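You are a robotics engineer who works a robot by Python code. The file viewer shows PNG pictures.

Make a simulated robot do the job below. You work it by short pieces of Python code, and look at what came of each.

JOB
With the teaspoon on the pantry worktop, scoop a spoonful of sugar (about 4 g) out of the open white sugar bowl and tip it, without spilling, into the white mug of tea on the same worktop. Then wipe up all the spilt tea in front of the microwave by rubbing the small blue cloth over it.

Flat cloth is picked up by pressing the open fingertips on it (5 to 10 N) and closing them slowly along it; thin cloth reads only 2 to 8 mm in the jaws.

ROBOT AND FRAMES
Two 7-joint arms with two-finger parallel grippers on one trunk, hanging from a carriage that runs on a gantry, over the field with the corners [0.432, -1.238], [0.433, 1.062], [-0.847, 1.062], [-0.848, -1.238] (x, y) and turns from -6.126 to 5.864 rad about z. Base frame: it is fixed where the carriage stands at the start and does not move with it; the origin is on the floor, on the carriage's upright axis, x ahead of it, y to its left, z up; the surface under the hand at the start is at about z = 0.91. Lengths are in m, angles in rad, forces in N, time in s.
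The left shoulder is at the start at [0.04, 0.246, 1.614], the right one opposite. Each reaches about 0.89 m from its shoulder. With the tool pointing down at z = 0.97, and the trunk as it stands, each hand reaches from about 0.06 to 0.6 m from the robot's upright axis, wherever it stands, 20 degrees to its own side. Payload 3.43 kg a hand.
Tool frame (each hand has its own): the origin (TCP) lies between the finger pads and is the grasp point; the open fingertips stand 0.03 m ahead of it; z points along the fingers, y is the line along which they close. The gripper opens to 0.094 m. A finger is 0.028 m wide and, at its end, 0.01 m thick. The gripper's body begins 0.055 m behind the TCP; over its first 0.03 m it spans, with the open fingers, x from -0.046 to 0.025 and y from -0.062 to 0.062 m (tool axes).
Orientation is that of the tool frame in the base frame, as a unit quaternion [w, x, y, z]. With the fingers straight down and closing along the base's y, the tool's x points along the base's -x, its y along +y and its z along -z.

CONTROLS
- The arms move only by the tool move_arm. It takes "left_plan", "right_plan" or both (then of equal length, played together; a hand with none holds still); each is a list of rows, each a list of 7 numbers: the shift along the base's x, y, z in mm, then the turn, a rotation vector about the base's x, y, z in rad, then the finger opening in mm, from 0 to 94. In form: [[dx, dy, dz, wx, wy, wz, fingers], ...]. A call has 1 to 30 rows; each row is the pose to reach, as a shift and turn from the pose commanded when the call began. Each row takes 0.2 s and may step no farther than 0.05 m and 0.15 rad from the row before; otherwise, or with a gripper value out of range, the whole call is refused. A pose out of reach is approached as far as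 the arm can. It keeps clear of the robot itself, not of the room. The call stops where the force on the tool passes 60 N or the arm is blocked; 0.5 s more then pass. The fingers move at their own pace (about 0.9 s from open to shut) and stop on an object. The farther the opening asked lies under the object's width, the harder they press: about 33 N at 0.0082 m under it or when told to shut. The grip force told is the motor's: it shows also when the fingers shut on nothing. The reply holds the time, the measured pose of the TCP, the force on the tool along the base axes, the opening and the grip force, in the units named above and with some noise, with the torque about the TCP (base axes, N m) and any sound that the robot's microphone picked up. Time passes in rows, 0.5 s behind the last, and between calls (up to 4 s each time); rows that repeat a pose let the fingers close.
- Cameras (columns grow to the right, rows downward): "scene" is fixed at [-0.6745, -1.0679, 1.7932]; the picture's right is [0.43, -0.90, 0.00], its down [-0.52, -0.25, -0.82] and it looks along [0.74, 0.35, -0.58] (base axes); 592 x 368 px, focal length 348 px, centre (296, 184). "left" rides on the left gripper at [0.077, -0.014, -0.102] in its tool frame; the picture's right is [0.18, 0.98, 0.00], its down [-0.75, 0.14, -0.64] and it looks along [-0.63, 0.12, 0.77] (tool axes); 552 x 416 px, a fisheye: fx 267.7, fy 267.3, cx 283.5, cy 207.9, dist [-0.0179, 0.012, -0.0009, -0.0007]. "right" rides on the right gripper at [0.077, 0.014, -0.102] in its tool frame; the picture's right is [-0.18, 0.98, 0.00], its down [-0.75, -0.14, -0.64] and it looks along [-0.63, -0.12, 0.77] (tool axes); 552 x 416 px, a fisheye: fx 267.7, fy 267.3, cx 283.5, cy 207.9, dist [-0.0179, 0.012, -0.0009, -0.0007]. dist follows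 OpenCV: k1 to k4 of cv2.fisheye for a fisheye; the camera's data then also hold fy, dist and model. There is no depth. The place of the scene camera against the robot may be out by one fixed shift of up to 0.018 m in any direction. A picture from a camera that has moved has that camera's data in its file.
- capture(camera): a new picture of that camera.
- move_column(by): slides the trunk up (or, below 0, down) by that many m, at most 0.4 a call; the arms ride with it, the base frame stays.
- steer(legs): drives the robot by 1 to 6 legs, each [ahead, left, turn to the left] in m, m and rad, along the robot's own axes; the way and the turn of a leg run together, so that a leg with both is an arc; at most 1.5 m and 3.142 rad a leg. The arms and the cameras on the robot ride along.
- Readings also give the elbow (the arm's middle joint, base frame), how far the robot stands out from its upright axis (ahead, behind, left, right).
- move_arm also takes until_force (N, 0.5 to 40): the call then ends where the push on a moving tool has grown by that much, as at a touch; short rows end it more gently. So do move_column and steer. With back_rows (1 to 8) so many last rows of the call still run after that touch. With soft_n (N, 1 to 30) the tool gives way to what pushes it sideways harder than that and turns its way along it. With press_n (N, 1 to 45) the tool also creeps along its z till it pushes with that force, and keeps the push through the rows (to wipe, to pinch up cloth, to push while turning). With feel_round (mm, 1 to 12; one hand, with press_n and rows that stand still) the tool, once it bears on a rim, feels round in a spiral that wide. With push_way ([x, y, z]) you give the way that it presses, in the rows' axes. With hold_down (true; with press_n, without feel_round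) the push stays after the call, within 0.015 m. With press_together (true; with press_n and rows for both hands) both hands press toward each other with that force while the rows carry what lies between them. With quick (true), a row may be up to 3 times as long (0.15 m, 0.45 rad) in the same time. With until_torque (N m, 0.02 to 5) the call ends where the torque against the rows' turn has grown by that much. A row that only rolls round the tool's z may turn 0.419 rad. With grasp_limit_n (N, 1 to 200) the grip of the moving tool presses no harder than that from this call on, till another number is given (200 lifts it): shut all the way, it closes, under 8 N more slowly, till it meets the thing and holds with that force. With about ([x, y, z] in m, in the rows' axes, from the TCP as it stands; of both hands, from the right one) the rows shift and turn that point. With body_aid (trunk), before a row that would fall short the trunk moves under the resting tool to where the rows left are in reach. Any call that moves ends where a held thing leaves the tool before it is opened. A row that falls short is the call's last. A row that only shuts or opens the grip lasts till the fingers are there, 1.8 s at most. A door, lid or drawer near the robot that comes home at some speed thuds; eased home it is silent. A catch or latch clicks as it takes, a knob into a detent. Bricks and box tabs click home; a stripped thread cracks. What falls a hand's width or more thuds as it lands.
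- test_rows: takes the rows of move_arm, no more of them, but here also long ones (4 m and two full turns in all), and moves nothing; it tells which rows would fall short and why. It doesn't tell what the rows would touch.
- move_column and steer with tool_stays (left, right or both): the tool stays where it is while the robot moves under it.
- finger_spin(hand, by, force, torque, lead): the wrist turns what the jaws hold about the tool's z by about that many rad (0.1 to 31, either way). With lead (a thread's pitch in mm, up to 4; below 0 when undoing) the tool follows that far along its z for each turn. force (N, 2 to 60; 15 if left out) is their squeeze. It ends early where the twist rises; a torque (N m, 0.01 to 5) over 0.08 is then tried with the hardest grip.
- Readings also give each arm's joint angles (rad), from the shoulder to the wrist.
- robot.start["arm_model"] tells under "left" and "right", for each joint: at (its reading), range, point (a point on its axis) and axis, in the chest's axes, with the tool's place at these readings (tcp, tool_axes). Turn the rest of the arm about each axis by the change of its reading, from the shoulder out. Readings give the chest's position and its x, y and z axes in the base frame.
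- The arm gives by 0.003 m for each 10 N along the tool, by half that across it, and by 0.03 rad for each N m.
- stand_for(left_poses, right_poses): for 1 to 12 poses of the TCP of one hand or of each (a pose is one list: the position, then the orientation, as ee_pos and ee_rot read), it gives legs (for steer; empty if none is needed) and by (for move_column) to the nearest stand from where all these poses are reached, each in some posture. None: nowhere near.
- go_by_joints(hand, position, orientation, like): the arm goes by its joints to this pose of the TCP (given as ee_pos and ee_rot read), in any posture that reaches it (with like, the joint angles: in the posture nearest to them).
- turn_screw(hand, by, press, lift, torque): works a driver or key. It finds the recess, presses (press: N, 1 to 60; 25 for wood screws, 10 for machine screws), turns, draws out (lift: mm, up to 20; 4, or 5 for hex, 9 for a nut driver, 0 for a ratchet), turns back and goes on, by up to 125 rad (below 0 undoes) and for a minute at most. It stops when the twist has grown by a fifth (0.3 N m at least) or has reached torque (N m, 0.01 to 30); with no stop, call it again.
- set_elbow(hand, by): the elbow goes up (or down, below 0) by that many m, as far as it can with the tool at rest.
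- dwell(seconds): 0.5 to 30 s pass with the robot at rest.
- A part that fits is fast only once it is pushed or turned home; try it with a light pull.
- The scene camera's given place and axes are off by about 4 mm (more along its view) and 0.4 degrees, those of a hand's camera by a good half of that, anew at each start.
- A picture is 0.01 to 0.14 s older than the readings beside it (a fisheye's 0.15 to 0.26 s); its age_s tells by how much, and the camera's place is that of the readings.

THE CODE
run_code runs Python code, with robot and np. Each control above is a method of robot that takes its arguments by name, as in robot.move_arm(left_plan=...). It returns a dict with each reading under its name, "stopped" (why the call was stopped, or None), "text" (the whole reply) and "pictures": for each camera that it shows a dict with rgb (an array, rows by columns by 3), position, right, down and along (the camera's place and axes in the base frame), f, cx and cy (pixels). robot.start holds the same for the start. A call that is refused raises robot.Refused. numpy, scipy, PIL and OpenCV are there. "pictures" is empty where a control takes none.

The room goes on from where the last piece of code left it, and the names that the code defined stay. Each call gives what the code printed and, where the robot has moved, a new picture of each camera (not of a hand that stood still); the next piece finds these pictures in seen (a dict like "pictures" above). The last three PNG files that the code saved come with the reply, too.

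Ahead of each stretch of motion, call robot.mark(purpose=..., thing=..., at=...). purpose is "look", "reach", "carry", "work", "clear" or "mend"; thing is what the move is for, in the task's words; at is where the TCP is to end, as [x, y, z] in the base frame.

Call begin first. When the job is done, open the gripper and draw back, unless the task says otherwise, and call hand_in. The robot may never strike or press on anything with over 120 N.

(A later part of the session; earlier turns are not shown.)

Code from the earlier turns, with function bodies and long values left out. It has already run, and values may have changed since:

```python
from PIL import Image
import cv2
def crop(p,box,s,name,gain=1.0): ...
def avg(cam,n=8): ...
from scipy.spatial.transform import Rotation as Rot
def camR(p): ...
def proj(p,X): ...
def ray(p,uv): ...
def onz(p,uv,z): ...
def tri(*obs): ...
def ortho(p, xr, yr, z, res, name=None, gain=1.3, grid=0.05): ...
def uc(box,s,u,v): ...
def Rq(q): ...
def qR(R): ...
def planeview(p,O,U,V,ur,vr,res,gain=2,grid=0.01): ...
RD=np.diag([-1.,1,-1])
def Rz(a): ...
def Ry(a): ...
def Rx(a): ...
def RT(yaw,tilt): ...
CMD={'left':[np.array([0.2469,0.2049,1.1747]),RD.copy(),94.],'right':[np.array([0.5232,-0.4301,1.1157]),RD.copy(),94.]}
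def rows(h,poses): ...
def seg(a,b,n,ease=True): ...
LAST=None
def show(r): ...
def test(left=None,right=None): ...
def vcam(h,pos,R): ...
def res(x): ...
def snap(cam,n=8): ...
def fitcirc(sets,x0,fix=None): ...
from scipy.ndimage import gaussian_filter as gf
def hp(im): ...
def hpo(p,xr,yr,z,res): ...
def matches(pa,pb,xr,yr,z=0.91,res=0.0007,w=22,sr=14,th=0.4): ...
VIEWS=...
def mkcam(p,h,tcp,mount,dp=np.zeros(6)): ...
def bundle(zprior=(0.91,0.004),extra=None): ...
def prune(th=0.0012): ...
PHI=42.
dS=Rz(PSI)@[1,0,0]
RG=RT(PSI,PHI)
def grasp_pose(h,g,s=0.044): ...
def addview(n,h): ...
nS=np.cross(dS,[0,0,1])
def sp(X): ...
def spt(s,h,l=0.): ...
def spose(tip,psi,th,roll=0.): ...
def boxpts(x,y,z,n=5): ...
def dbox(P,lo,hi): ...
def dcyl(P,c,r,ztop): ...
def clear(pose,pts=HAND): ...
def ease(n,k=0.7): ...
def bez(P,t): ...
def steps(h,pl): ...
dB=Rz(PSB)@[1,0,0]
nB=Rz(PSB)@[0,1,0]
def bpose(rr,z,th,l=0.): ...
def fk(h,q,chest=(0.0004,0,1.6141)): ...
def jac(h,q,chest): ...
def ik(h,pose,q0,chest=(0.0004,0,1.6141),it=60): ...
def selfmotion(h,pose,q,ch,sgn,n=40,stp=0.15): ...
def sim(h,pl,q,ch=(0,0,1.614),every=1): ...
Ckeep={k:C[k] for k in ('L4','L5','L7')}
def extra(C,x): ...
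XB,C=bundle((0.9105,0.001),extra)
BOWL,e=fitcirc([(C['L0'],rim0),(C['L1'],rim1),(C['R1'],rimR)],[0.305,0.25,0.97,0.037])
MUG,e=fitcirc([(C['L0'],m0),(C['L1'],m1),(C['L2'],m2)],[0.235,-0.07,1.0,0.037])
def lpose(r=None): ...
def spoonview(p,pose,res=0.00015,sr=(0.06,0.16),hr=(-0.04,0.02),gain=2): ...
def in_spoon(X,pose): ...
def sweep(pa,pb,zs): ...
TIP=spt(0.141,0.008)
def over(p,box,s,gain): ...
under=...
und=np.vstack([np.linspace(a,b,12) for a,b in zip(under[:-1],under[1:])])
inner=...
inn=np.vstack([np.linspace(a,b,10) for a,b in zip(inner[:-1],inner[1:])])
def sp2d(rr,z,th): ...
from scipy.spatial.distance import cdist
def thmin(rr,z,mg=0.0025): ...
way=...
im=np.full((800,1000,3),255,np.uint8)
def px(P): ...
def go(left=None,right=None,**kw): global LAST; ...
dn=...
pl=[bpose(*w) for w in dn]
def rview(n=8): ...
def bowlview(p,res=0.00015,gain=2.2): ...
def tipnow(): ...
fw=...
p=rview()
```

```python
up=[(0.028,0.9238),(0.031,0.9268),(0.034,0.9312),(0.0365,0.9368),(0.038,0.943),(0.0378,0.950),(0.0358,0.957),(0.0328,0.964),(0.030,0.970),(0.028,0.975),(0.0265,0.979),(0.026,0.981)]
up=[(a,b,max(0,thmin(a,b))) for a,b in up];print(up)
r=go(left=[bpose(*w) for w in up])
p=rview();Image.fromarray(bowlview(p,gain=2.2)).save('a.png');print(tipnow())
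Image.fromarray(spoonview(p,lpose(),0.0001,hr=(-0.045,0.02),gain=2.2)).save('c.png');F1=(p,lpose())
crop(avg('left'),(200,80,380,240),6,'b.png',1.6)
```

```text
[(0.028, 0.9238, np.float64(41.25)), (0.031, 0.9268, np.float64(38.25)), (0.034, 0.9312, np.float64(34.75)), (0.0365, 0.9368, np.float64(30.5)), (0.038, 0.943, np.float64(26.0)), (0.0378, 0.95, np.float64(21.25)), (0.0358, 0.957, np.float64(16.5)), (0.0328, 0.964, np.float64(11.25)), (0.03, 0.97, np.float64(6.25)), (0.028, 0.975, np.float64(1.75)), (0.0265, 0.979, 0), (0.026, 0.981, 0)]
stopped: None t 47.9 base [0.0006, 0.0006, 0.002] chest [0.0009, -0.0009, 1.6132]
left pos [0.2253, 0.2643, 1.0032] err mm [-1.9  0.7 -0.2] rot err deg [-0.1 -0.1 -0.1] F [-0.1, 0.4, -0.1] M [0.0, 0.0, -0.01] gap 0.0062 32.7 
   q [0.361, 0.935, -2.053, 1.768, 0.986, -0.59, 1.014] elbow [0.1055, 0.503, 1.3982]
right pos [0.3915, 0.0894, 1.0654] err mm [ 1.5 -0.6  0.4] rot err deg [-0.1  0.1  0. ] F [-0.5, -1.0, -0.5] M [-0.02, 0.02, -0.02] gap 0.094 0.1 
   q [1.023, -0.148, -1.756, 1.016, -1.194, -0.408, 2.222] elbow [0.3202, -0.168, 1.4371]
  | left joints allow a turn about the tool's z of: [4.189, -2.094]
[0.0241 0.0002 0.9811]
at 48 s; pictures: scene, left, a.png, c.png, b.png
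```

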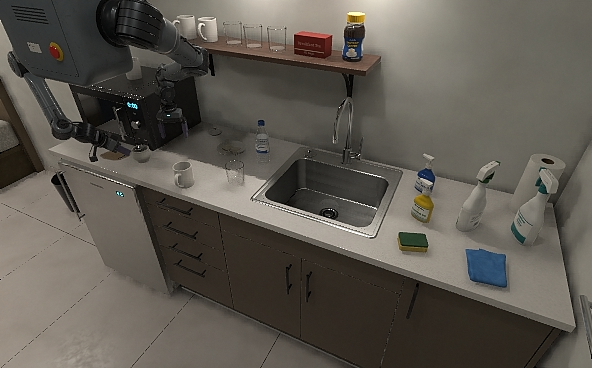

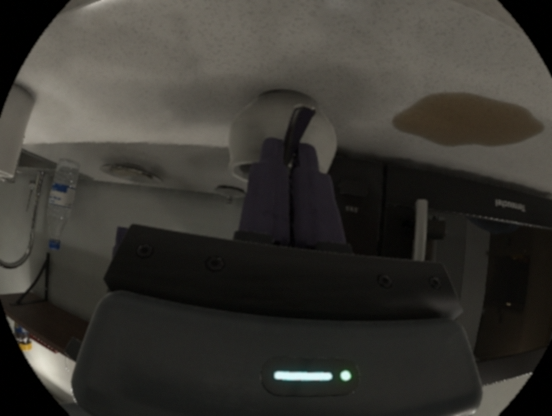

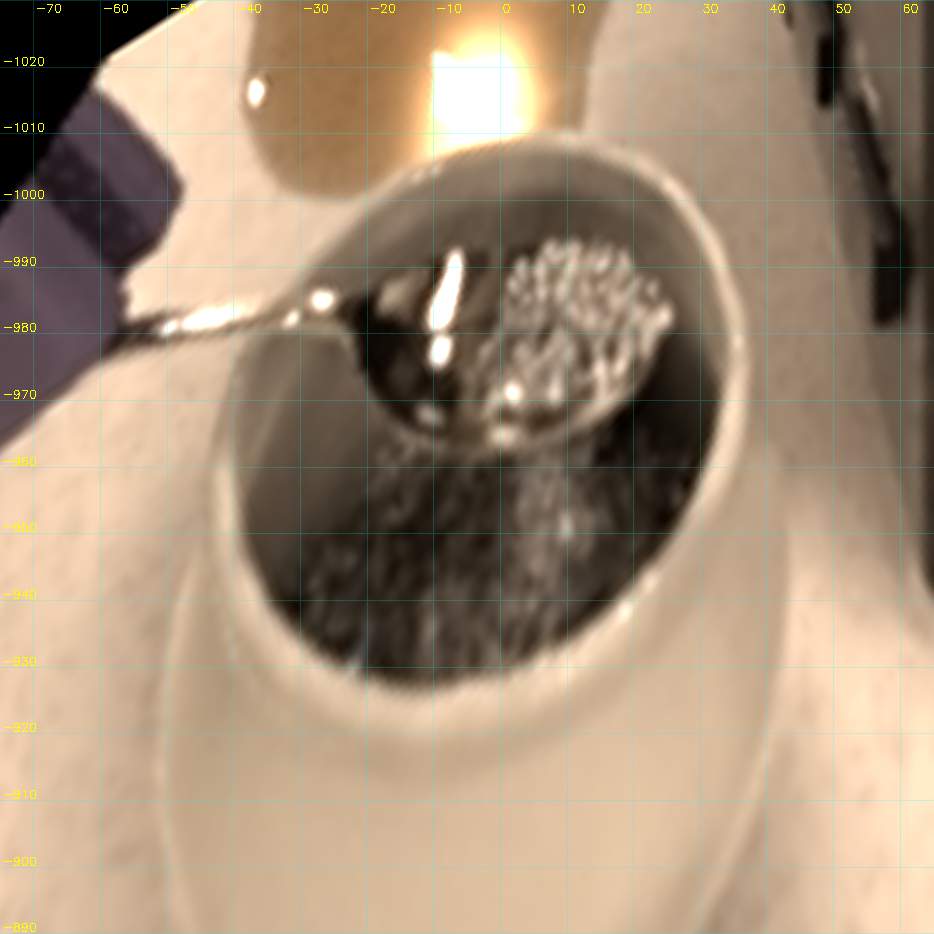

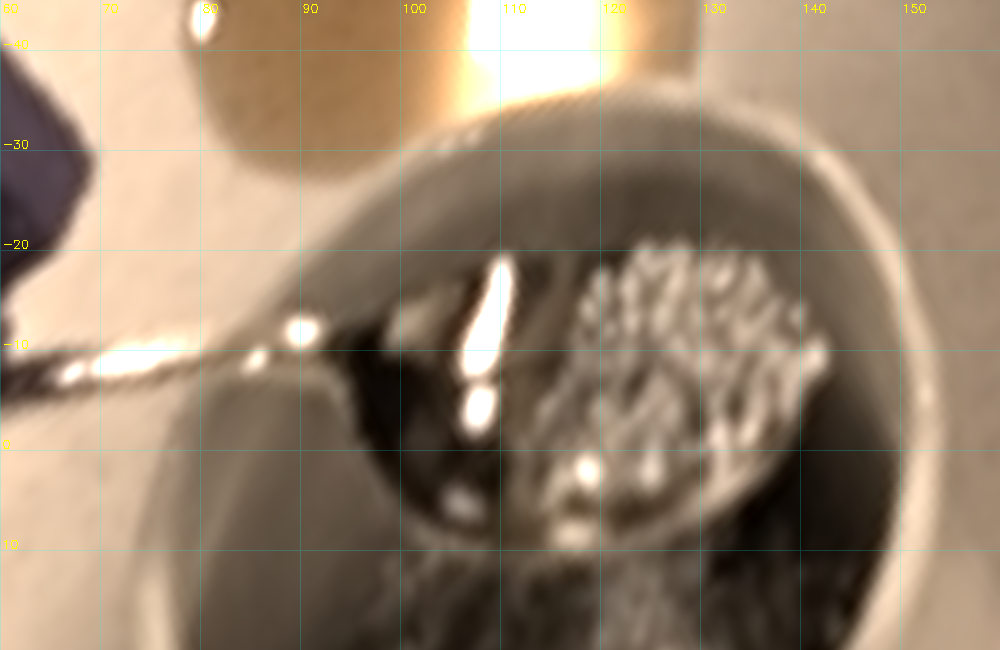

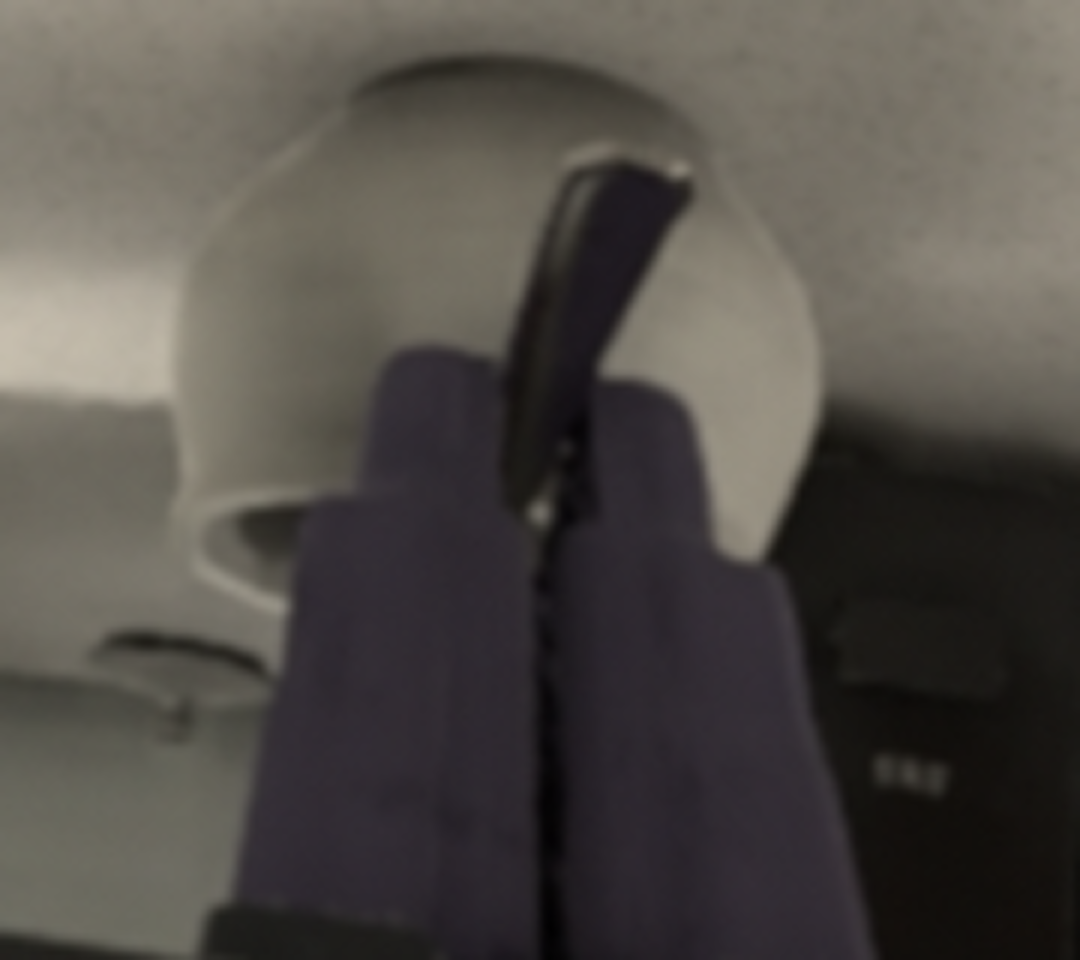

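```python
p=rview(24);F1=(p,lpose())
def topview(p,pose,h=0.008,res=0.0001,gain=2.2,grid=0.01,sr=(0.085,0.15),lr=(-0.022,0.022)):
    return planeview(p,pose[0]+pose[1]@spt(0,h),pose[1]@RG.T@dS,pose[1]@RG.T@nS,sr,lr,res,gain,grid)
q=dict(p);g=p['rgb'];q['rgb']=g+1.2*(g-gf(g,(1,1,0)))
Image.fromarray(np.hstack([topview(p,lpose()),topview(q,lpose(),grid=0)])).save('a.png')
crop(p,(448,62,518,152),12,'b.png',2.4)
pl8=addview('L8','left');VIEWS.pop('L8');Ckeep['L8']=pl8
prof=np.array([[0.9106,0.027],[0.915,0.029],[0.92,0.033],[0.93,0.040],[0.94,0.0437],[0.947,0.0445],[0.956,0.043],[0.965,0.0395],[0.971,0.038],[0.976,0.0385]])
Image.fromarray(over(pl8,(220,80,350,195),6,1.8)).save('c.png')
```

```text
at 48 s; pictures: a.png, b.png, c.png
```

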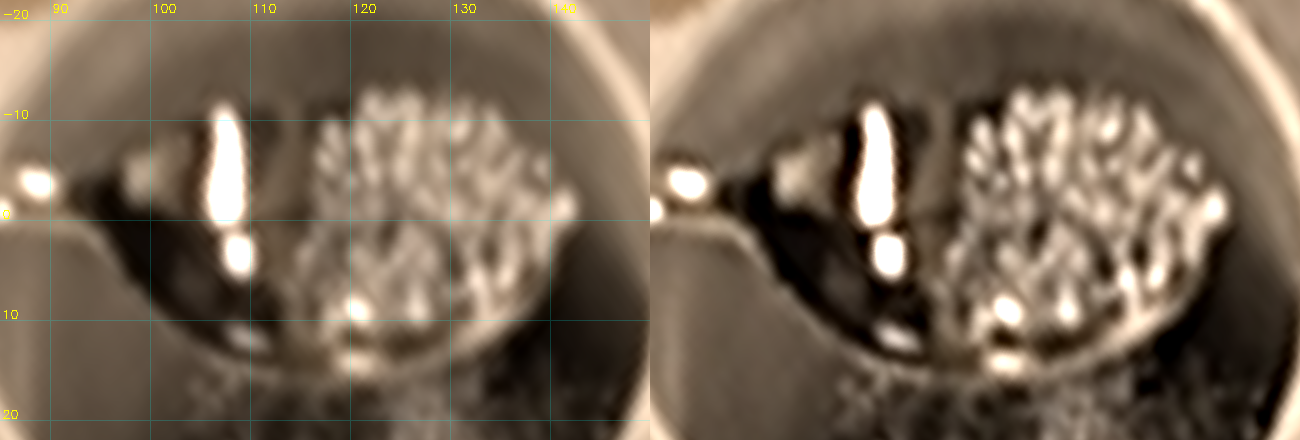

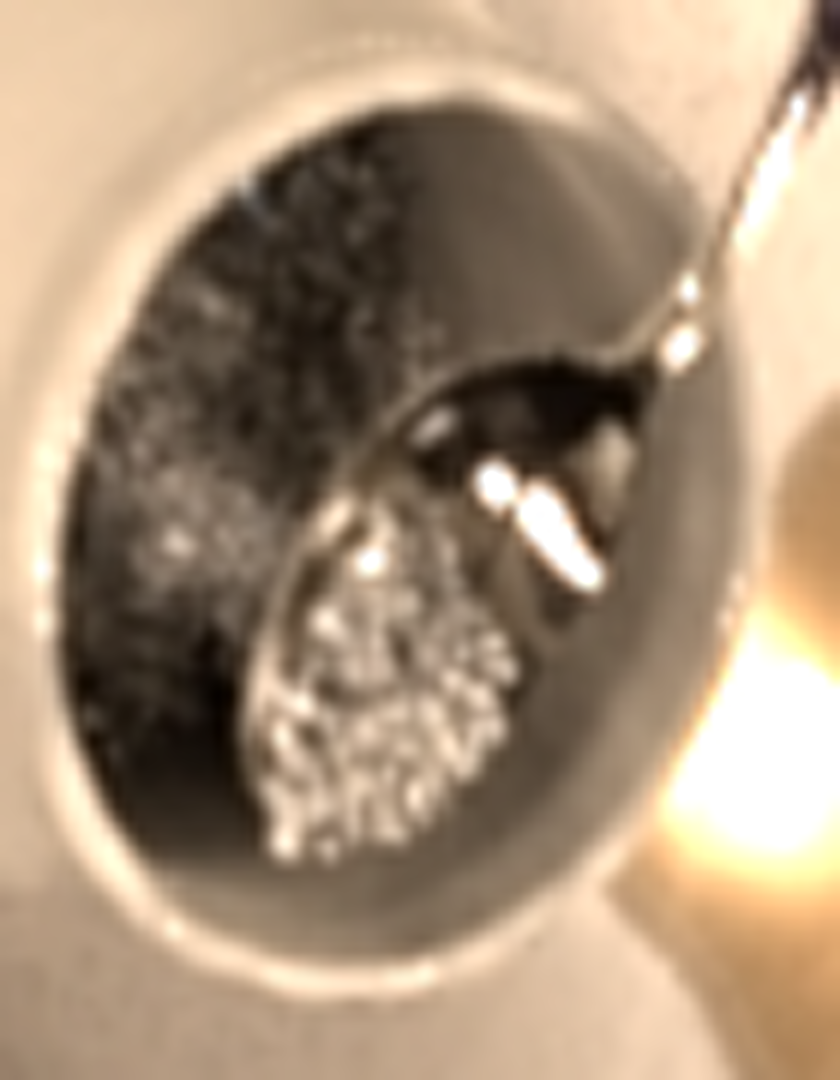

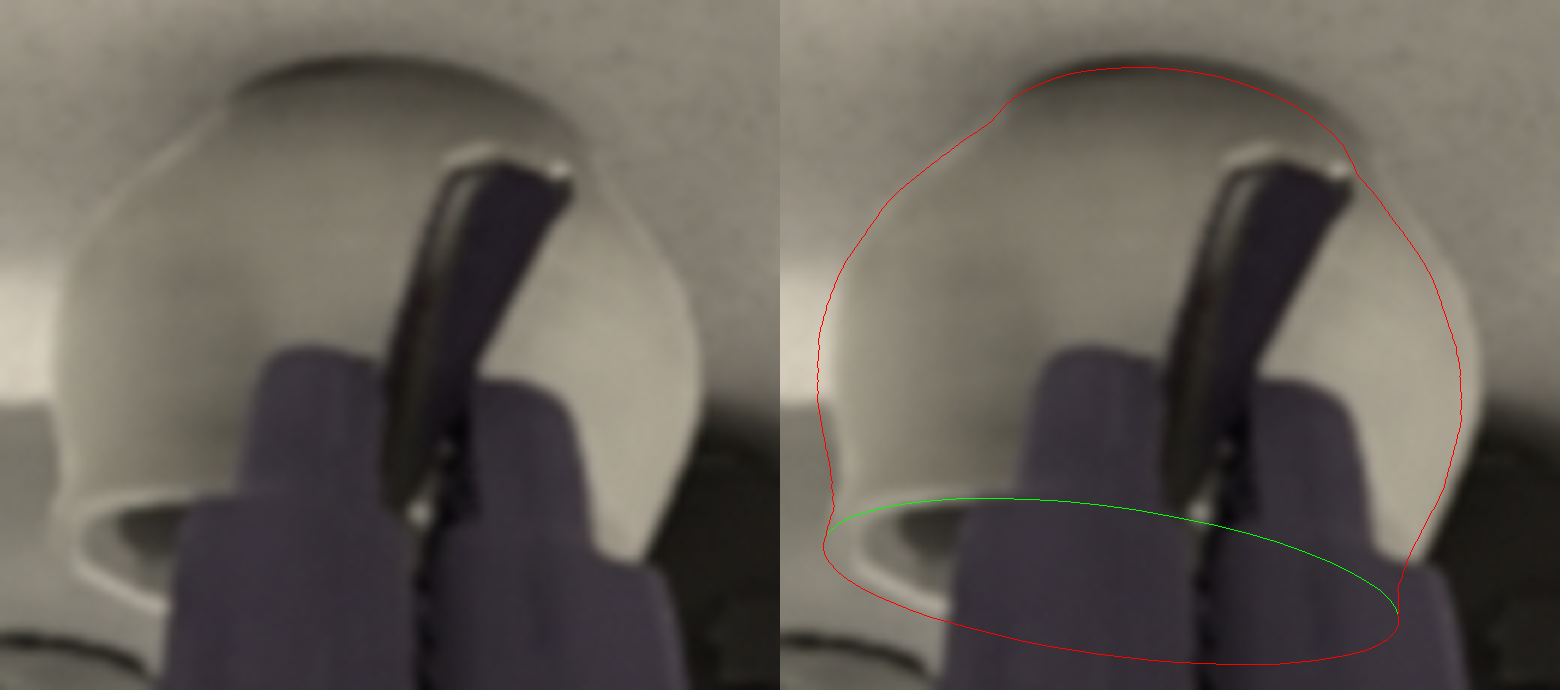

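```python
import time,os,shutil,importlib.util
print(os.cpu_count(), shutil.which('gcc'), shutil.which('cc'), importlib.util.find_spec('numba'))
```

```text
2 None None None
at 48 s; pictures: none, as the robot has not moved
```

```python
from scipy.spatial import cKDTree
from matplotlib.path import Path as MPath
```

```text
Traceback (most recent call last):
  File "code30", line 3, in <module>
    from matplotlib.path import Path as MPath
ModuleNotFoundError: No module named 'matplotlib'
at 48 s; pictures: none, as the robot has not moved
```

```python
from scipy.spatial import cKDTree
DG=0.0032;RGn=DG/2
wall=np.array([[-0.002,0.915],[0.022,0.915],[0.026,0.9165],[0.0305,0.921],[0.0335,0.925],[0.0365,0.93],[0.039,0.935],[0.0405,0.94],[0.041,0.946],[0.040,0.955],[0.037,0.963],[0.0345,0.971],[0.0353,0.9755],[0.045,1.02]])
wl=np.vstack([np.linspace(a,b,150) for a,b in zip(wall[:-1],wall[1:])]);tw=cKDTree(wl)
gr,gz=np.meshgrid(np.arange(0,0.05,0.0002),np.arange(0.91,1.02,0.0002),indexing='ij');G=np.stack([gr,gz],-1)
WP=wl[tw.query(G)[1]];WN=G-WP;WN/=np.linalg.norm(WN,axis=-1,keepdims=True)+1e-12
WN*=np.where((gz>0.915)&(gr<np.interp(gz,wall[1:,1],wall[1:,0])),1,-1)[...,None]
def sp_half(s):
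    u=np.clip((s-0.1175)/0.0235,-1,1);return 0.0135*np.sqrt(1-u*u)*(1-0.1*u)
def sp_h(s,l):  # mid-surface
    u=(s-0.1175)/0.0235;rho2=u*u+(l/(0.0135*(1-0.1*u)))**2
    return 0.0006+0.0062*rho2+0.0012*u*u
ss,ll=np.meshgrid(np.arange(0.094,0.14101,0.0002),np.linspace(-1,1,120));ll=ll*sp_half(ss)
SP=np.c_[ss.ravel()-0.141,ll.ravel(),sp_h(ss,ll).ravel()-0.008]
LO=np.array([-0.052,-0.018,-0.012]);G=np.stack(np.meshgrid(*[np.arange(n)*0.0004 for n in (142,91,44)],indexing='ij'),-1)+LO
SPN=SP[cKDTree(SP).query(G)[1]];SN=G-SPN;SN/=np.linalg.norm(SN,axis=-1,keepdims=True)+1e-12;SSH=np.array(G.shape[:3])
def dem(x,traj,T,mu=0.35,muw=0.5,v=None):
    x=x.copy();N=len(x);v=np.zeros_like(x);k=1.5e6;c=500.;dt=3e-4;kt=0.6*k
    keys_=np.zeros(0,int);ft=np.zeros((0,3));fw=np.zeros((N,3));fs=np.zeros((N,3));ns=int(T/dt)
    if traj is not None:
        tr=np.array(traj,float);d=np.r_[0,np.cumsum(np.linalg.norm(np.diff(tr,axis=0)*[1,1,1,4e-4,4e-4,3e-4],axis=1)+1e-5)]
        tt=np.minimum(np.arange(ns+1)/(ns-400),1)*d[-1];Q=np.stack([np.interp(tt,d,tr[:,i]) for i in range(6)],1)
        PP=Q[:,:3];RR=Rot.from_euler('ZYX',Q[:,[4,3,5]],degrees=True).as_matrix()
    def dot(a,b): return np.einsum('ij,ij->i',a,b)
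    def con(ov,n,vr,f,m):
        vn=dot(vr,n);fn=np.maximum(k*ov-c*vn,0)*(ov>0)
        vt=vr-vn[:,None]*n;f=f-dot(f,n)[:,None]*n-kt*dt*vt
        f*=np.minimum(1,m*fn/(np.sqrt(dot(f,f))+1e-9))[:,None]
        return fn[:,None]*n+f,f
    for it in range(ns):
        if it%15==0:
            pr=cKDTree(x).query_pairs(DG+0.00035,output_type='ndarray');kk=pr[:,0]*N+pr[:,1];o=np.argsort(kk);kk=kk[o];I,J=pr[o,0],pr[o,1]
            nf=np.zeros((len(kk),3))
            if len(keys_): ix=np.minimum(np.searchsorted(keys_,kk),len(keys_)-1);m=keys_[ix]==kk;nf[m]=ft[ix[m]]
            ft=nf;keys_=kk
        d=x.take(I,0)-x.take(J,0);L=np.sqrt(dot(d,d));F,ft=con(DG-L,d/L[:,None],v.take(I,0)-v.take(J,0),ft,mu)
        a=np.stack([np.bincount(I,F[:,i],N)-np.bincount(J,F[:,i],N) for i in range(3)],1).astype(float);a[:,2]-=9.81
        rr=np.hypot(x[:,0],x[:,1])+1e-9;ir=np.minimum((rr/0.0002+.5).astype(int),249);iz=np.clip(((x[:,2]-0.91)/0.0002+.5).astype(int),0,548)
        n2=WN[ir,iz];p2=WP[ir,iz];ds=(rr-p2[:,0])*n2[:,0]+(x[:,2]-p2[:,1])*n2[:,1]
        F,fw=con(RGn-ds,np.stack([n2[:,0]*x[:,0]/rr,n2[:,0]*x[:,1]/rr,n2[:,1]],1),v,fw,muw);a+=F
        if traj is not None:
            y=(x-PP[it])@RR[it];ii=((y-LO)/0.0004+.5).astype(int);m=np.flatnonzero(((ii>0)&(ii<SSH)).all(1))
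            if len(m):
                ii=tuple(ii[m].T);y=y[m];n=SN[ii];ds=dot(y-SPN[ii],n);vs=(y@RR[it+1].T+PP[it+1]-x[m])/dt
                F,fs[m]=con(RGn+0.0006-ds,n@RR[it].T,v[m]-vs,fs[m],muw);a[m]+=F
        v+=(a-8*v)*dt;x+=v*dt
    return x
rng=np.random.default_rng(0)
g=np.stack(np.meshgrid(np.arange(-0.04,0.04,DG*1.04),np.arange(-0.04,0.04,DG*1.04),np.arange(0.917,0.9385,DG*1.04),indexing='ij'),-1)
g[...,:2]+=rng.uniform(-1,1,(1,1,g.shape[2],2))*0.0015;g=g.reshape(-1,3);g+=rng.uniform(-1,1,g.shape)*0.0001
g=g[np.hypot(g[:,0],g[:,1])<np.interp(g[:,2],wall[1:,1],wall[1:,0])-0.002]
t0=time.time();X0=dem(g,None,0.5,mu=0.1);print(len(X0),time.time()-t0,np.percentile(X0[:,2],[90,95,99]))
VG=np.pi/6*DG**3/0.57*1e6
def T3(L): return [(a,0,b,c,0,0) for a,b,c in L]
base=T3([(a+0.001,b+0.0007,c) for a,b,c in dn[4:]]+[(a-0.001,b+0.0005,c) for a,b,c in fw]+[(a-0.0015,b,c) for a,b,c in up[:-2]])
def load(X): return (X[:,2]>0.958).sum()*VG
def draw(X):
    im=np.full((800,450,3),255,np.uint8)
    for p in X[np.argsort(X[:,2])]:
        col=cv2.applyColorMap(np.uint8([[np.clip((p[2]-0.918-(0.04 if p[2]>0.958 else 0))/0.028,0,1)*255]]),cv2.COLORMAP_JET)[0,0][::-1]
        cc=(int(225+p[0]*5000),int(225-p[1]*5000));cv2.circle(im,cc,8,[int(q) for q in col],-1)
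        if p[2]>0.958: cv2.circle(im,cc,8,(0,0,0),1)
    for p in X[abs(X[:,1])<0.004]: cv2.circle(im,(int(225+p[0]*5000),int(795-(p[2]-0.914)*5000)),8,(0,0,0),1)
    return im
t0=time.time();X1=dem(X0,base,2.4);print(load(X1),time.time()-t0)
Image.fromarray(np.hstack([draw(X0),draw(X1)])).save('a.png')
```

```text
2073 0.8377118110656738 [0.9901 1.0049 1.0331]
16.615475688948056 5.418182373046875
at 48 s; pictures: a.png
```

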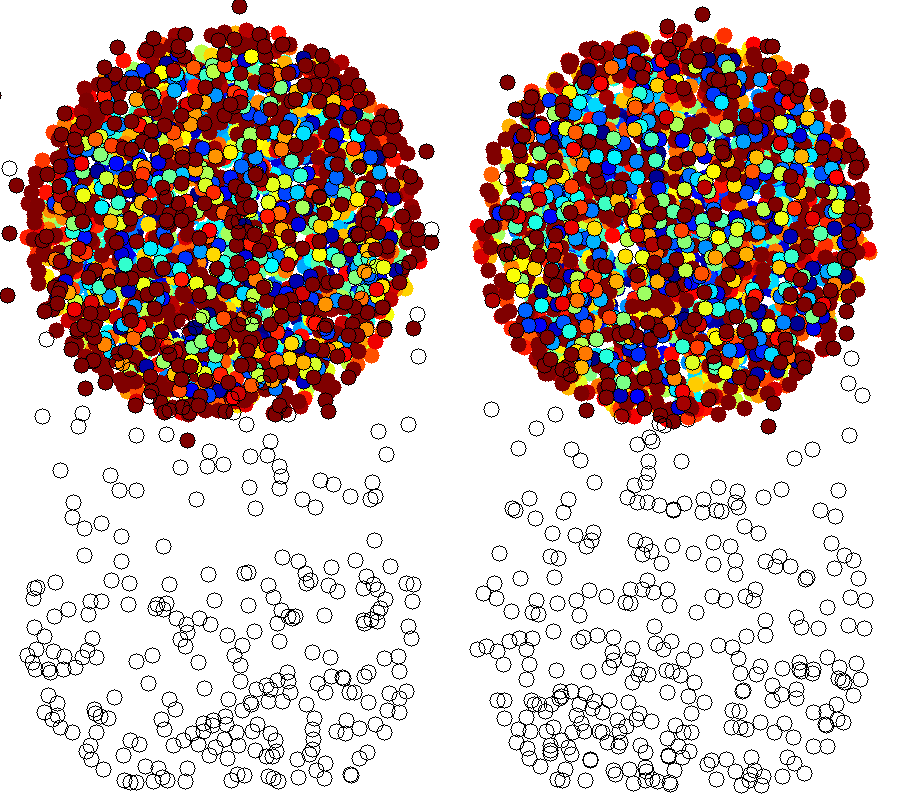

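```python
def dem(x,traj,T,mu=0.35,muw=0.5):
    x=x.copy();N=len(x);v=np.zeros_like(x);k=1.2e6;c=550.;dt=2.5e-4;kt=0.6*k;xl=x+1
    keys_=np.zeros(0,int);ft=np.zeros((0,3));fw=np.zeros((N,3));fs=np.zeros((N,3));ns=int(T/dt)
    if traj is not None:
        tr=np.array(traj,float);d=np.r_[0,np.cumsum(np.linalg.norm(np.diff(tr,axis=0)*[1,1,1,4e-4,4e-4,3e-4],axis=1)+1e-5)]
        tt=np.minimum(np.arange(ns+1)/(ns-400),1)*d[-1];Q=np.stack([np.interp(tt,d,tr[:,i]) for i in range(6)],1)
        PP=Q[:,:3];RR=Rot.from_euler('ZYX',Q[:,[4,3,5]],degrees=True).as_matrix()
    def dot(a,b): return np.einsum('ij,ij->i',a,b)
    def con(ov,n,vr,f,m):
        vn=dot(vr,n);fn=np.maximum(k*ov-c*vn,0)*(ov>0)
        vt=vr-vn[:,None]*n;f=f-dot(f,n)[:,None]*n-kt*dt*vt
        f*=np.minimum(1,m*fn/(np.sqrt(dot(f,f))+1e-9))[:,None]
        return fn[:,None]*n+f,f
    for it in range(ns):
        if it%2==0 and dot(x-xl,x-xl).max()>0.0003**2:
            xl=x.copy()
            pr=cKDTree(x).query_pairs(DG+0.0005,output_type='ndarray');kk=pr[:,0]*N+pr[:,1];o=np.argsort(kk);kk=kk[o];I,J=pr[o,0],pr[o,1]
            nf=np.zeros((len(kk),3))
            if len(keys_): ix=np.minimum(np.searchsorted(keys_,kk),len(keys_)-1);m=keys_[ix]==kk;nf[m]=ft[ix[m]]
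            ft=nf;keys_=kk
        d=x.take(I,0)-x.take(J,0);L=np.sqrt(dot(d,d));F,ft=con(DG-L,d/L[:,None],v.take(I,0)-v.take(J,0),ft,mu)
        a=np.stack([np.bincount(I,F[:,i],N)-np.bincount(J,F[:,i],N) for i in range(3)],1).astype(float);a[:,2]-=9.81
        rr=np.hypot(x[:,0],x[:,1])+1e-9;ir=np.minimum((rr/0.0002+.5).astype(int),249);iz=np.clip(((x[:,2]-0.91)/0.0002+.5).astype(int),0,548)
        n2=WN[ir,iz];p2=WP[ir,iz];ds=(rr-p2[:,0])*n2[:,0]+(x[:,2]-p2[:,1])*n2[:,1]
        F,fw=con(RGn-ds,np.stack([n2[:,0]*x[:,0]/rr,n2[:,0]*x[:,1]/rr,n2[:,1]],1),v,fw,muw);a+=F
        if traj is not None:
            y=(x-PP[it])@RR[it];ii=((y-LO)/0.0004+.5).astype(int);m=np.flatnonzero(((ii>0)&(ii<SSH)).all(1))
            if len(m):
                ii=tuple(ii[m].T);y=y[m];n=SN[ii];ds=dot(y-SPN[ii],n);vs=(y@RR[it+1].T+PP[it+1]-x[m])/dt
                F,fs[m]=con(RGn+0.0006-ds,n@RR[it].T,v[m]-vs,fs[m],muw);a[m]+=F
        v+=(a-8*v)*dt;x+=v*dt
    return x
t0=time.time();X0=dem(g,None,0.5,mu=0.1);print(len(X0),time.time()-t0,np.percentile(X0[:,2],[90,95,99]))
X0=dem(X0[X0[:,2]<0.9332],None,0.2);print(len(X0)*VG)
t0=time.time();X1=dem(X0,base,2.4);print(load(X1),time.time()-t0)
X1b=dem(X0,base,2.4,0.6,0.7);print(load(X1b))
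Image.fromarray(np.hstack([draw(X0),draw(X1),draw(X1b)])).save('a.png')
```

```text
2073 2.2187888622283936 [0.931  0.9316 0.9325]
62.30803383355521
4.274270919983014 13.21229100227356
4.605376413784515
at 48 s; pictures: a.png
```

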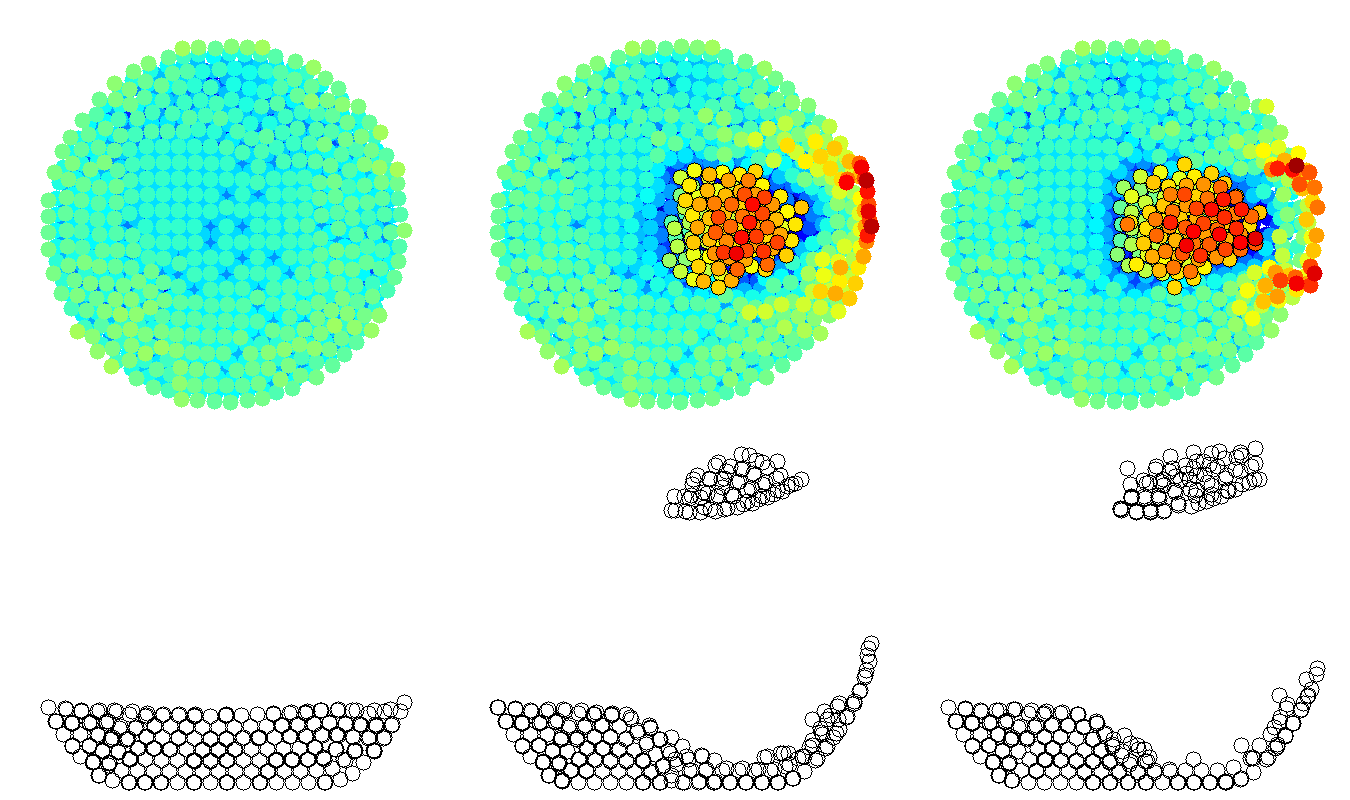

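```python
print(proj(C['R1'],[[0.331,0.245,1.028],[0.30,0.262,1.028]]))
robot.mark(purpose='carry',thing='spoonful of sugar',at=[float(x) for x in bpose(0.022,1.028,0)[0]])
r=go(left=seg(CMD['left'],bpose(0.022,1.028,-3),7))
p=rview(24);F2=(p,lpose());print(tipnow())
Image.fromarray(np.hstack([topview(*F1),topview(*F2)])).save('a.png')
Image.fromarray(bowlview(p,gain=2.6)).save('b.png')
crop(p,(482,90,552,180),12,'c.png',2.4)
```

```text
[[501.3123 157.2143]
 [530.9424 133.5905]]
stopped: None t 49.7 base [0.0006, 0.0006, 0.002] chest [0.0009, -0.0009, 1.6131]
left pos [0.2225, 0.2642, 1.0434] err mm [ 0.2 -0.2 -1.4] rot err deg [-0.1 -0.1 -0.2] F [0.7, -0.6, 0.1] M [-0.02, 0.01, -0.01] gap 0.0062 32.9 
   q [0.339, 0.997, -2.056, 1.894, 1.105, -0.559, 0.88] elbow [0.0979, 0.513, 1.412]
right pos [0.3914, 0.0893, 1.0653] err mm [ 1.4 -0.7  0.3] rot err deg [-0.1  0.1  0. ] F [-0.1, 0.1, 0.3] M [0.0, 0.0, -0.03] gap 0.094 0.0 
   q [1.023, -0.148, -1.756, 1.016, -1.194, -0.408, 2.222] elbow [0.3202, -0.168, 1.4371]
  | left joints allow a turn about the tool's z of: [4.014, -2.269]
[ 0.0223 -0.0007  1.0268]
at 50 s; pictures: scene, left, a.png, b.png, c.png
```

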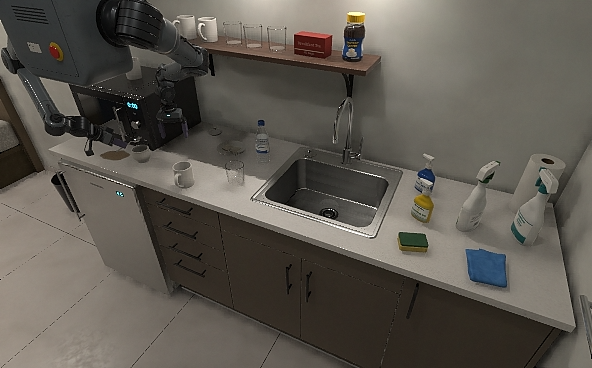

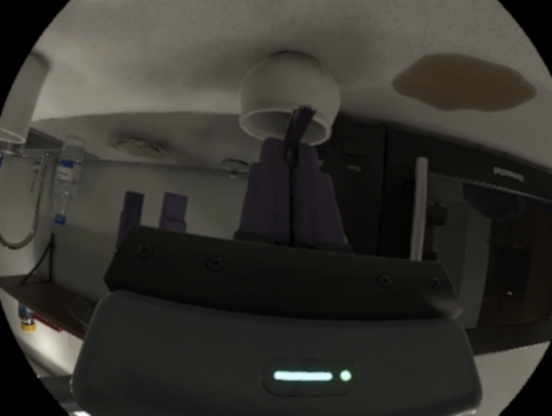

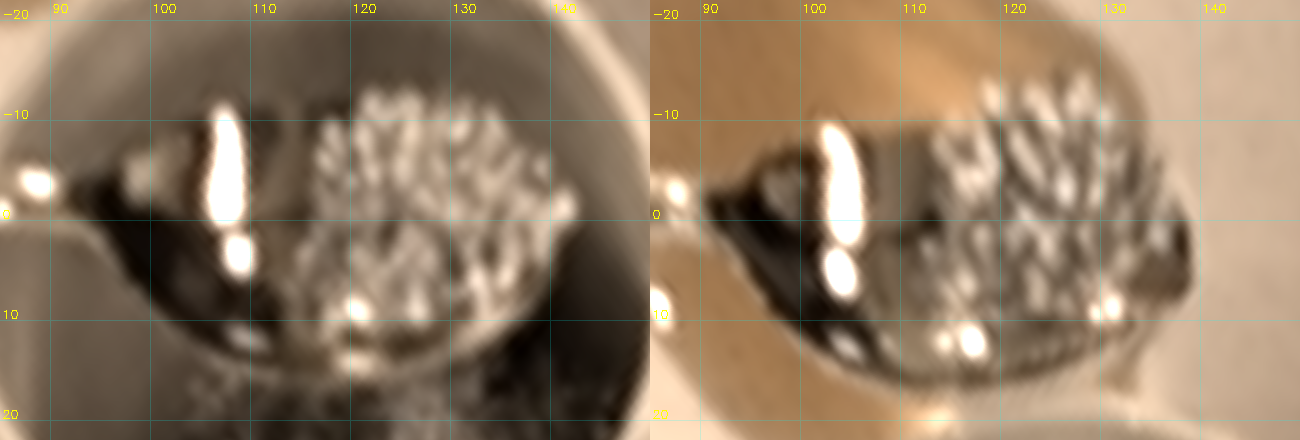

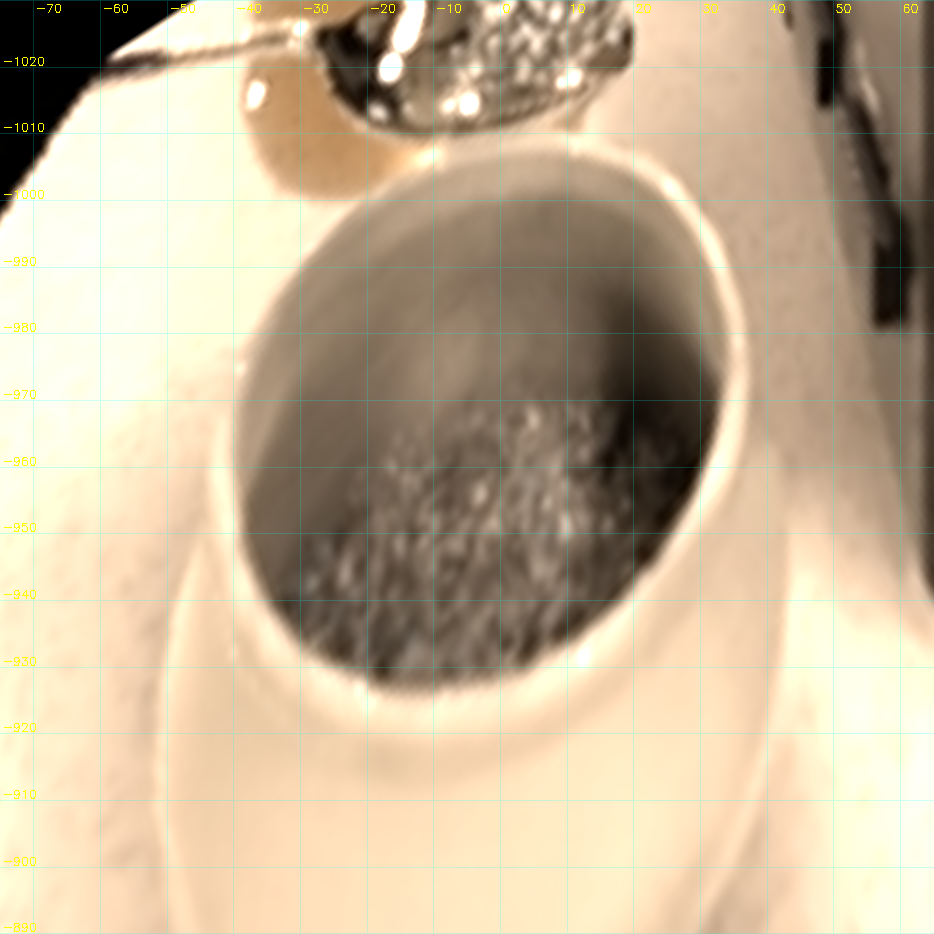

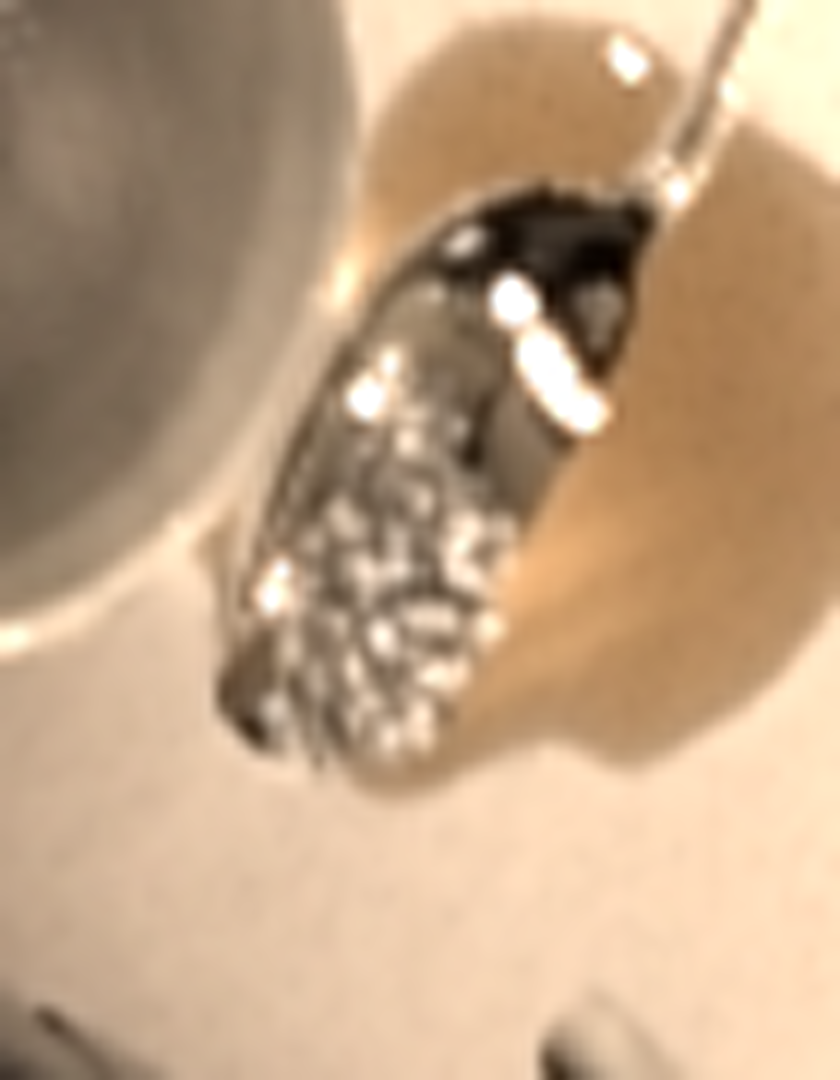

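```python
for F in (F1,F2): print(in_spoon(F[0]['position'],F[1]))
def tv(F,h,off,res=0.0001,sr=(0.085,0.15),lr=(-0.022,0.022),gain=1.9,grid=0.005):
    p,pose=F;U=pose[1]@RG.T@dS;V=pose[1]@RG.T@nS
    return planeview(p,pose[0]+pose[1]@spt(0,h)+off[0]*U+off[1]*V,U,V,sr,lr,res,gain,grid)
a=tv(F1,0.008,(0.001,0.002),0.00007,lr=(-0.02,0.017));b=tv(F2,0.008,(-0.002,0.0033),0.00007,lr=(-0.02,0.017))
Image.fromarray(np.vstack([a,b])).save('a.png')
def hpg(im): g=np.log(im.astype(float).mean(2)+10);return (gf(g,1)-gf(g,7)).astype(np.float32)
A=hpg(tv(F1,0.008,(0.001,0.002),0.00025,(0.095,0.16),(-0.03,0.03),1,0));B=hpg(tv(F2,0.008,(-0.002,0.0033),0.00025,(0.095,0.16),(-0.03,0.03),1,0))
for l in range(-10,11,4):
    o=''
    for s_ in range(118,139,4):
        i=int((l+30)*4);j=int((s_-95)*4);w=16
        c=cv2.matchTemplate(B[i-w-24:i+w+25,j-w-12:j+w+13],A[i-w:i+w+1,j-w:j+w+1],cv2.TM_CCOEFF_NORMED);k,m=np.unravel_index(c.argmax(),c.shape)
        o+='(%4.1f %4.1f %.2f) '%((m-12)/4,(k-24)/4,c.max())
    print(l,o)
```

```text
[ 0.1574 -0.177   0.1961]
[ 0.1667 -0.1763  0.1491]
-10 (-0.2 -2.5 0.51) ( 0.0  3.0 0.42) ( 3.0  5.0 0.46) (-1.5  5.0 0.46) (-0.8 -3.0 0.57) (-0.5  6.0 0.51) 
-6 (-0.2 -2.2 0.48) (-0.5 -3.5 0.55) (-0.5 -3.5 0.59) (-0.5 -3.5 0.62) (-1.5  4.2 0.34) (-2.5  1.5 0.32) 
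-2 ( 0.5 -0.5 0.40) (-0.2 -3.8 0.58) (-0.5 -3.8 0.71) (-0.5 -3.5 0.67) (-0.5 -2.5 0.46) (-1.0 -2.2 0.62) 
2 (-3.0 -5.8 0.39) (-0.2 -3.5 0.58) (-0.2 -3.2 0.65) ( 0.0 -2.2 0.63) (-0.5 -2.2 0.55) (-0.8 -2.2 0.72) 
6 (-0.8  1.8 0.67) (-0.2  2.2 0.65) ( 0.2 -2.5 0.64) ( 0.0 -2.8 0.71) (-1.0 -6.0 0.71) (-3.0 -1.5 0.62) 
10 (-0.8  2.0 0.61) (-0.2  2.2 0.64) ( 0.2 -3.0 0.54) (-0.2 -3.0 0.68) (-0.8 -2.5 0.52) (-1.8 -2.0 0.62)
at 50 s; pictures: a.png
```

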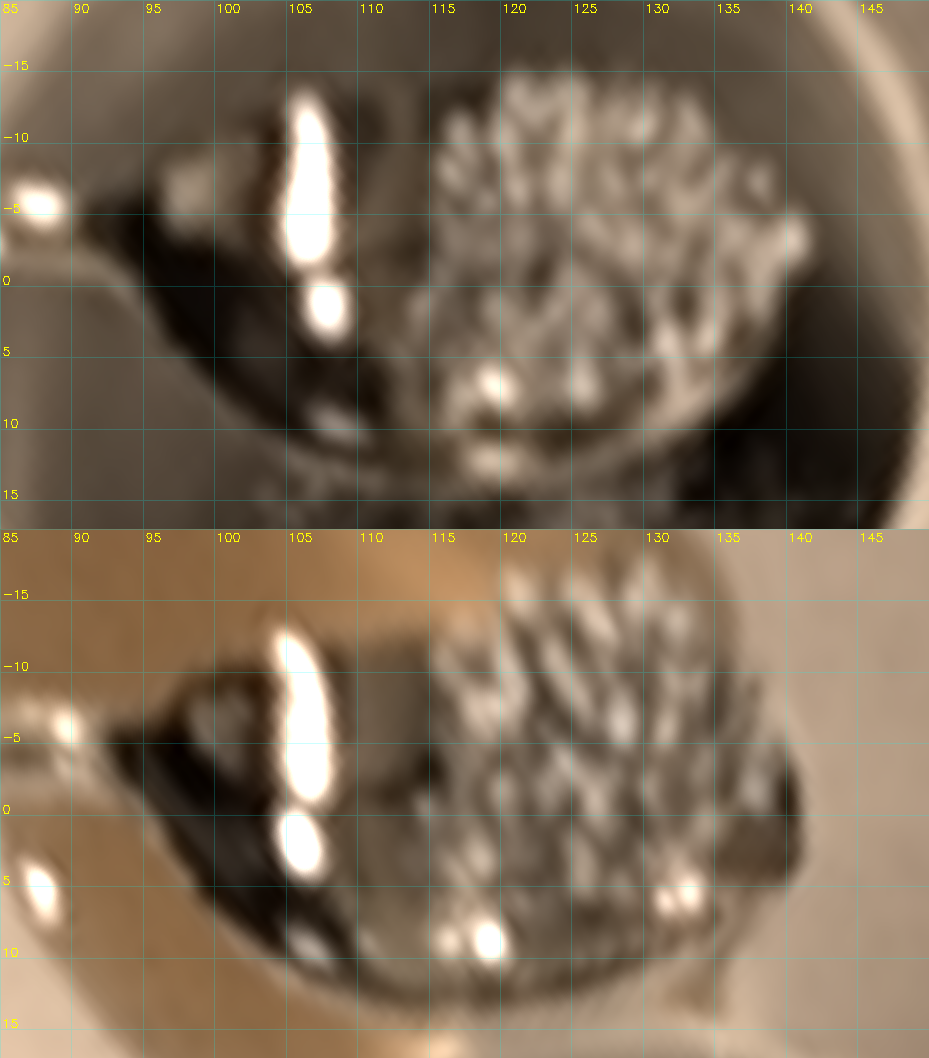

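```python
def cpose(c,psi,th=-3,roll=0.):
    R=Rz(psi)@Ry(th)@Rx(roll)@Ry(-PHI)@RD;return [np.array(c)-R@spt(0.124,0.008),R,0.]
c0=CMD['left'][0]+CMD['left'][1]@spt(0.124,0.008);print(c0)
cM=np.array([*MUG[:2],1.032])
robot.mark(purpose='carry',thing='spoonful of sugar',at=[float(x) for x in cpose(cM,-40)[0]])
r=go(left=seg(CMD['left'],cpose([0.304,0.175,1.036],-17),8))
p=rview(24);F3=(p,lpose());print(in_spoon(p['position'],F3[1]))
Image.fromarray(np.vstack([tv(F1,0.008,(0.001,0.002),0.00007,lr=(-0.02,0.017)),tv(F3,0.008,(-0.001,0.002),0.00007,lr=(-0.02,0.017))])).save('a.png')
u=proj(p,[0.30,0.175,1.036]).astype(int);crop(p,(u[0]-45,u[1]-55,u[0]+45,u[1]+45),11,'c.png',2)
```

```text
[0.3123 0.2486 1.0271]
stopped: None t 51.8 base [0.0006, 0.0006, 0.002] chest [0.0007, -0.0009, 1.6156]
left pos [0.217, 0.2012, 1.0539] err mm [ 0.5 -0.5  0.2] rot err deg [0.  0.1 0.2] F [0.0, 0.2, -0.9] M [0.02, 0.0, 0.04] gap 0.0062 32.4 
   q [0.344, 0.901, -2.065, 1.937, 1.119, -0.599, 0.723] elbow [0.1038, 0.4958, 1.393]
right pos [0.3914, 0.0894, 1.0653] err mm [ 1.4 -0.6  0.3] rot err deg [-0.1  0.1  0. ] F [-0.2, 0.8, 0.3] M [0.04, -0.01, -0.01] gap 0.094 0.1 
   q [1.021, -0.148, -1.758, 1.012, -1.192, -0.408, 2.22] elbow [0.318, -0.1658, 1.4359]
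  | left joints allow a turn about the tool's z of: [3.84, -2.443]
[ 0.1722 -0.0985  0.1389]
at 52 s; pictures: scene, left, a.png, c.png
```

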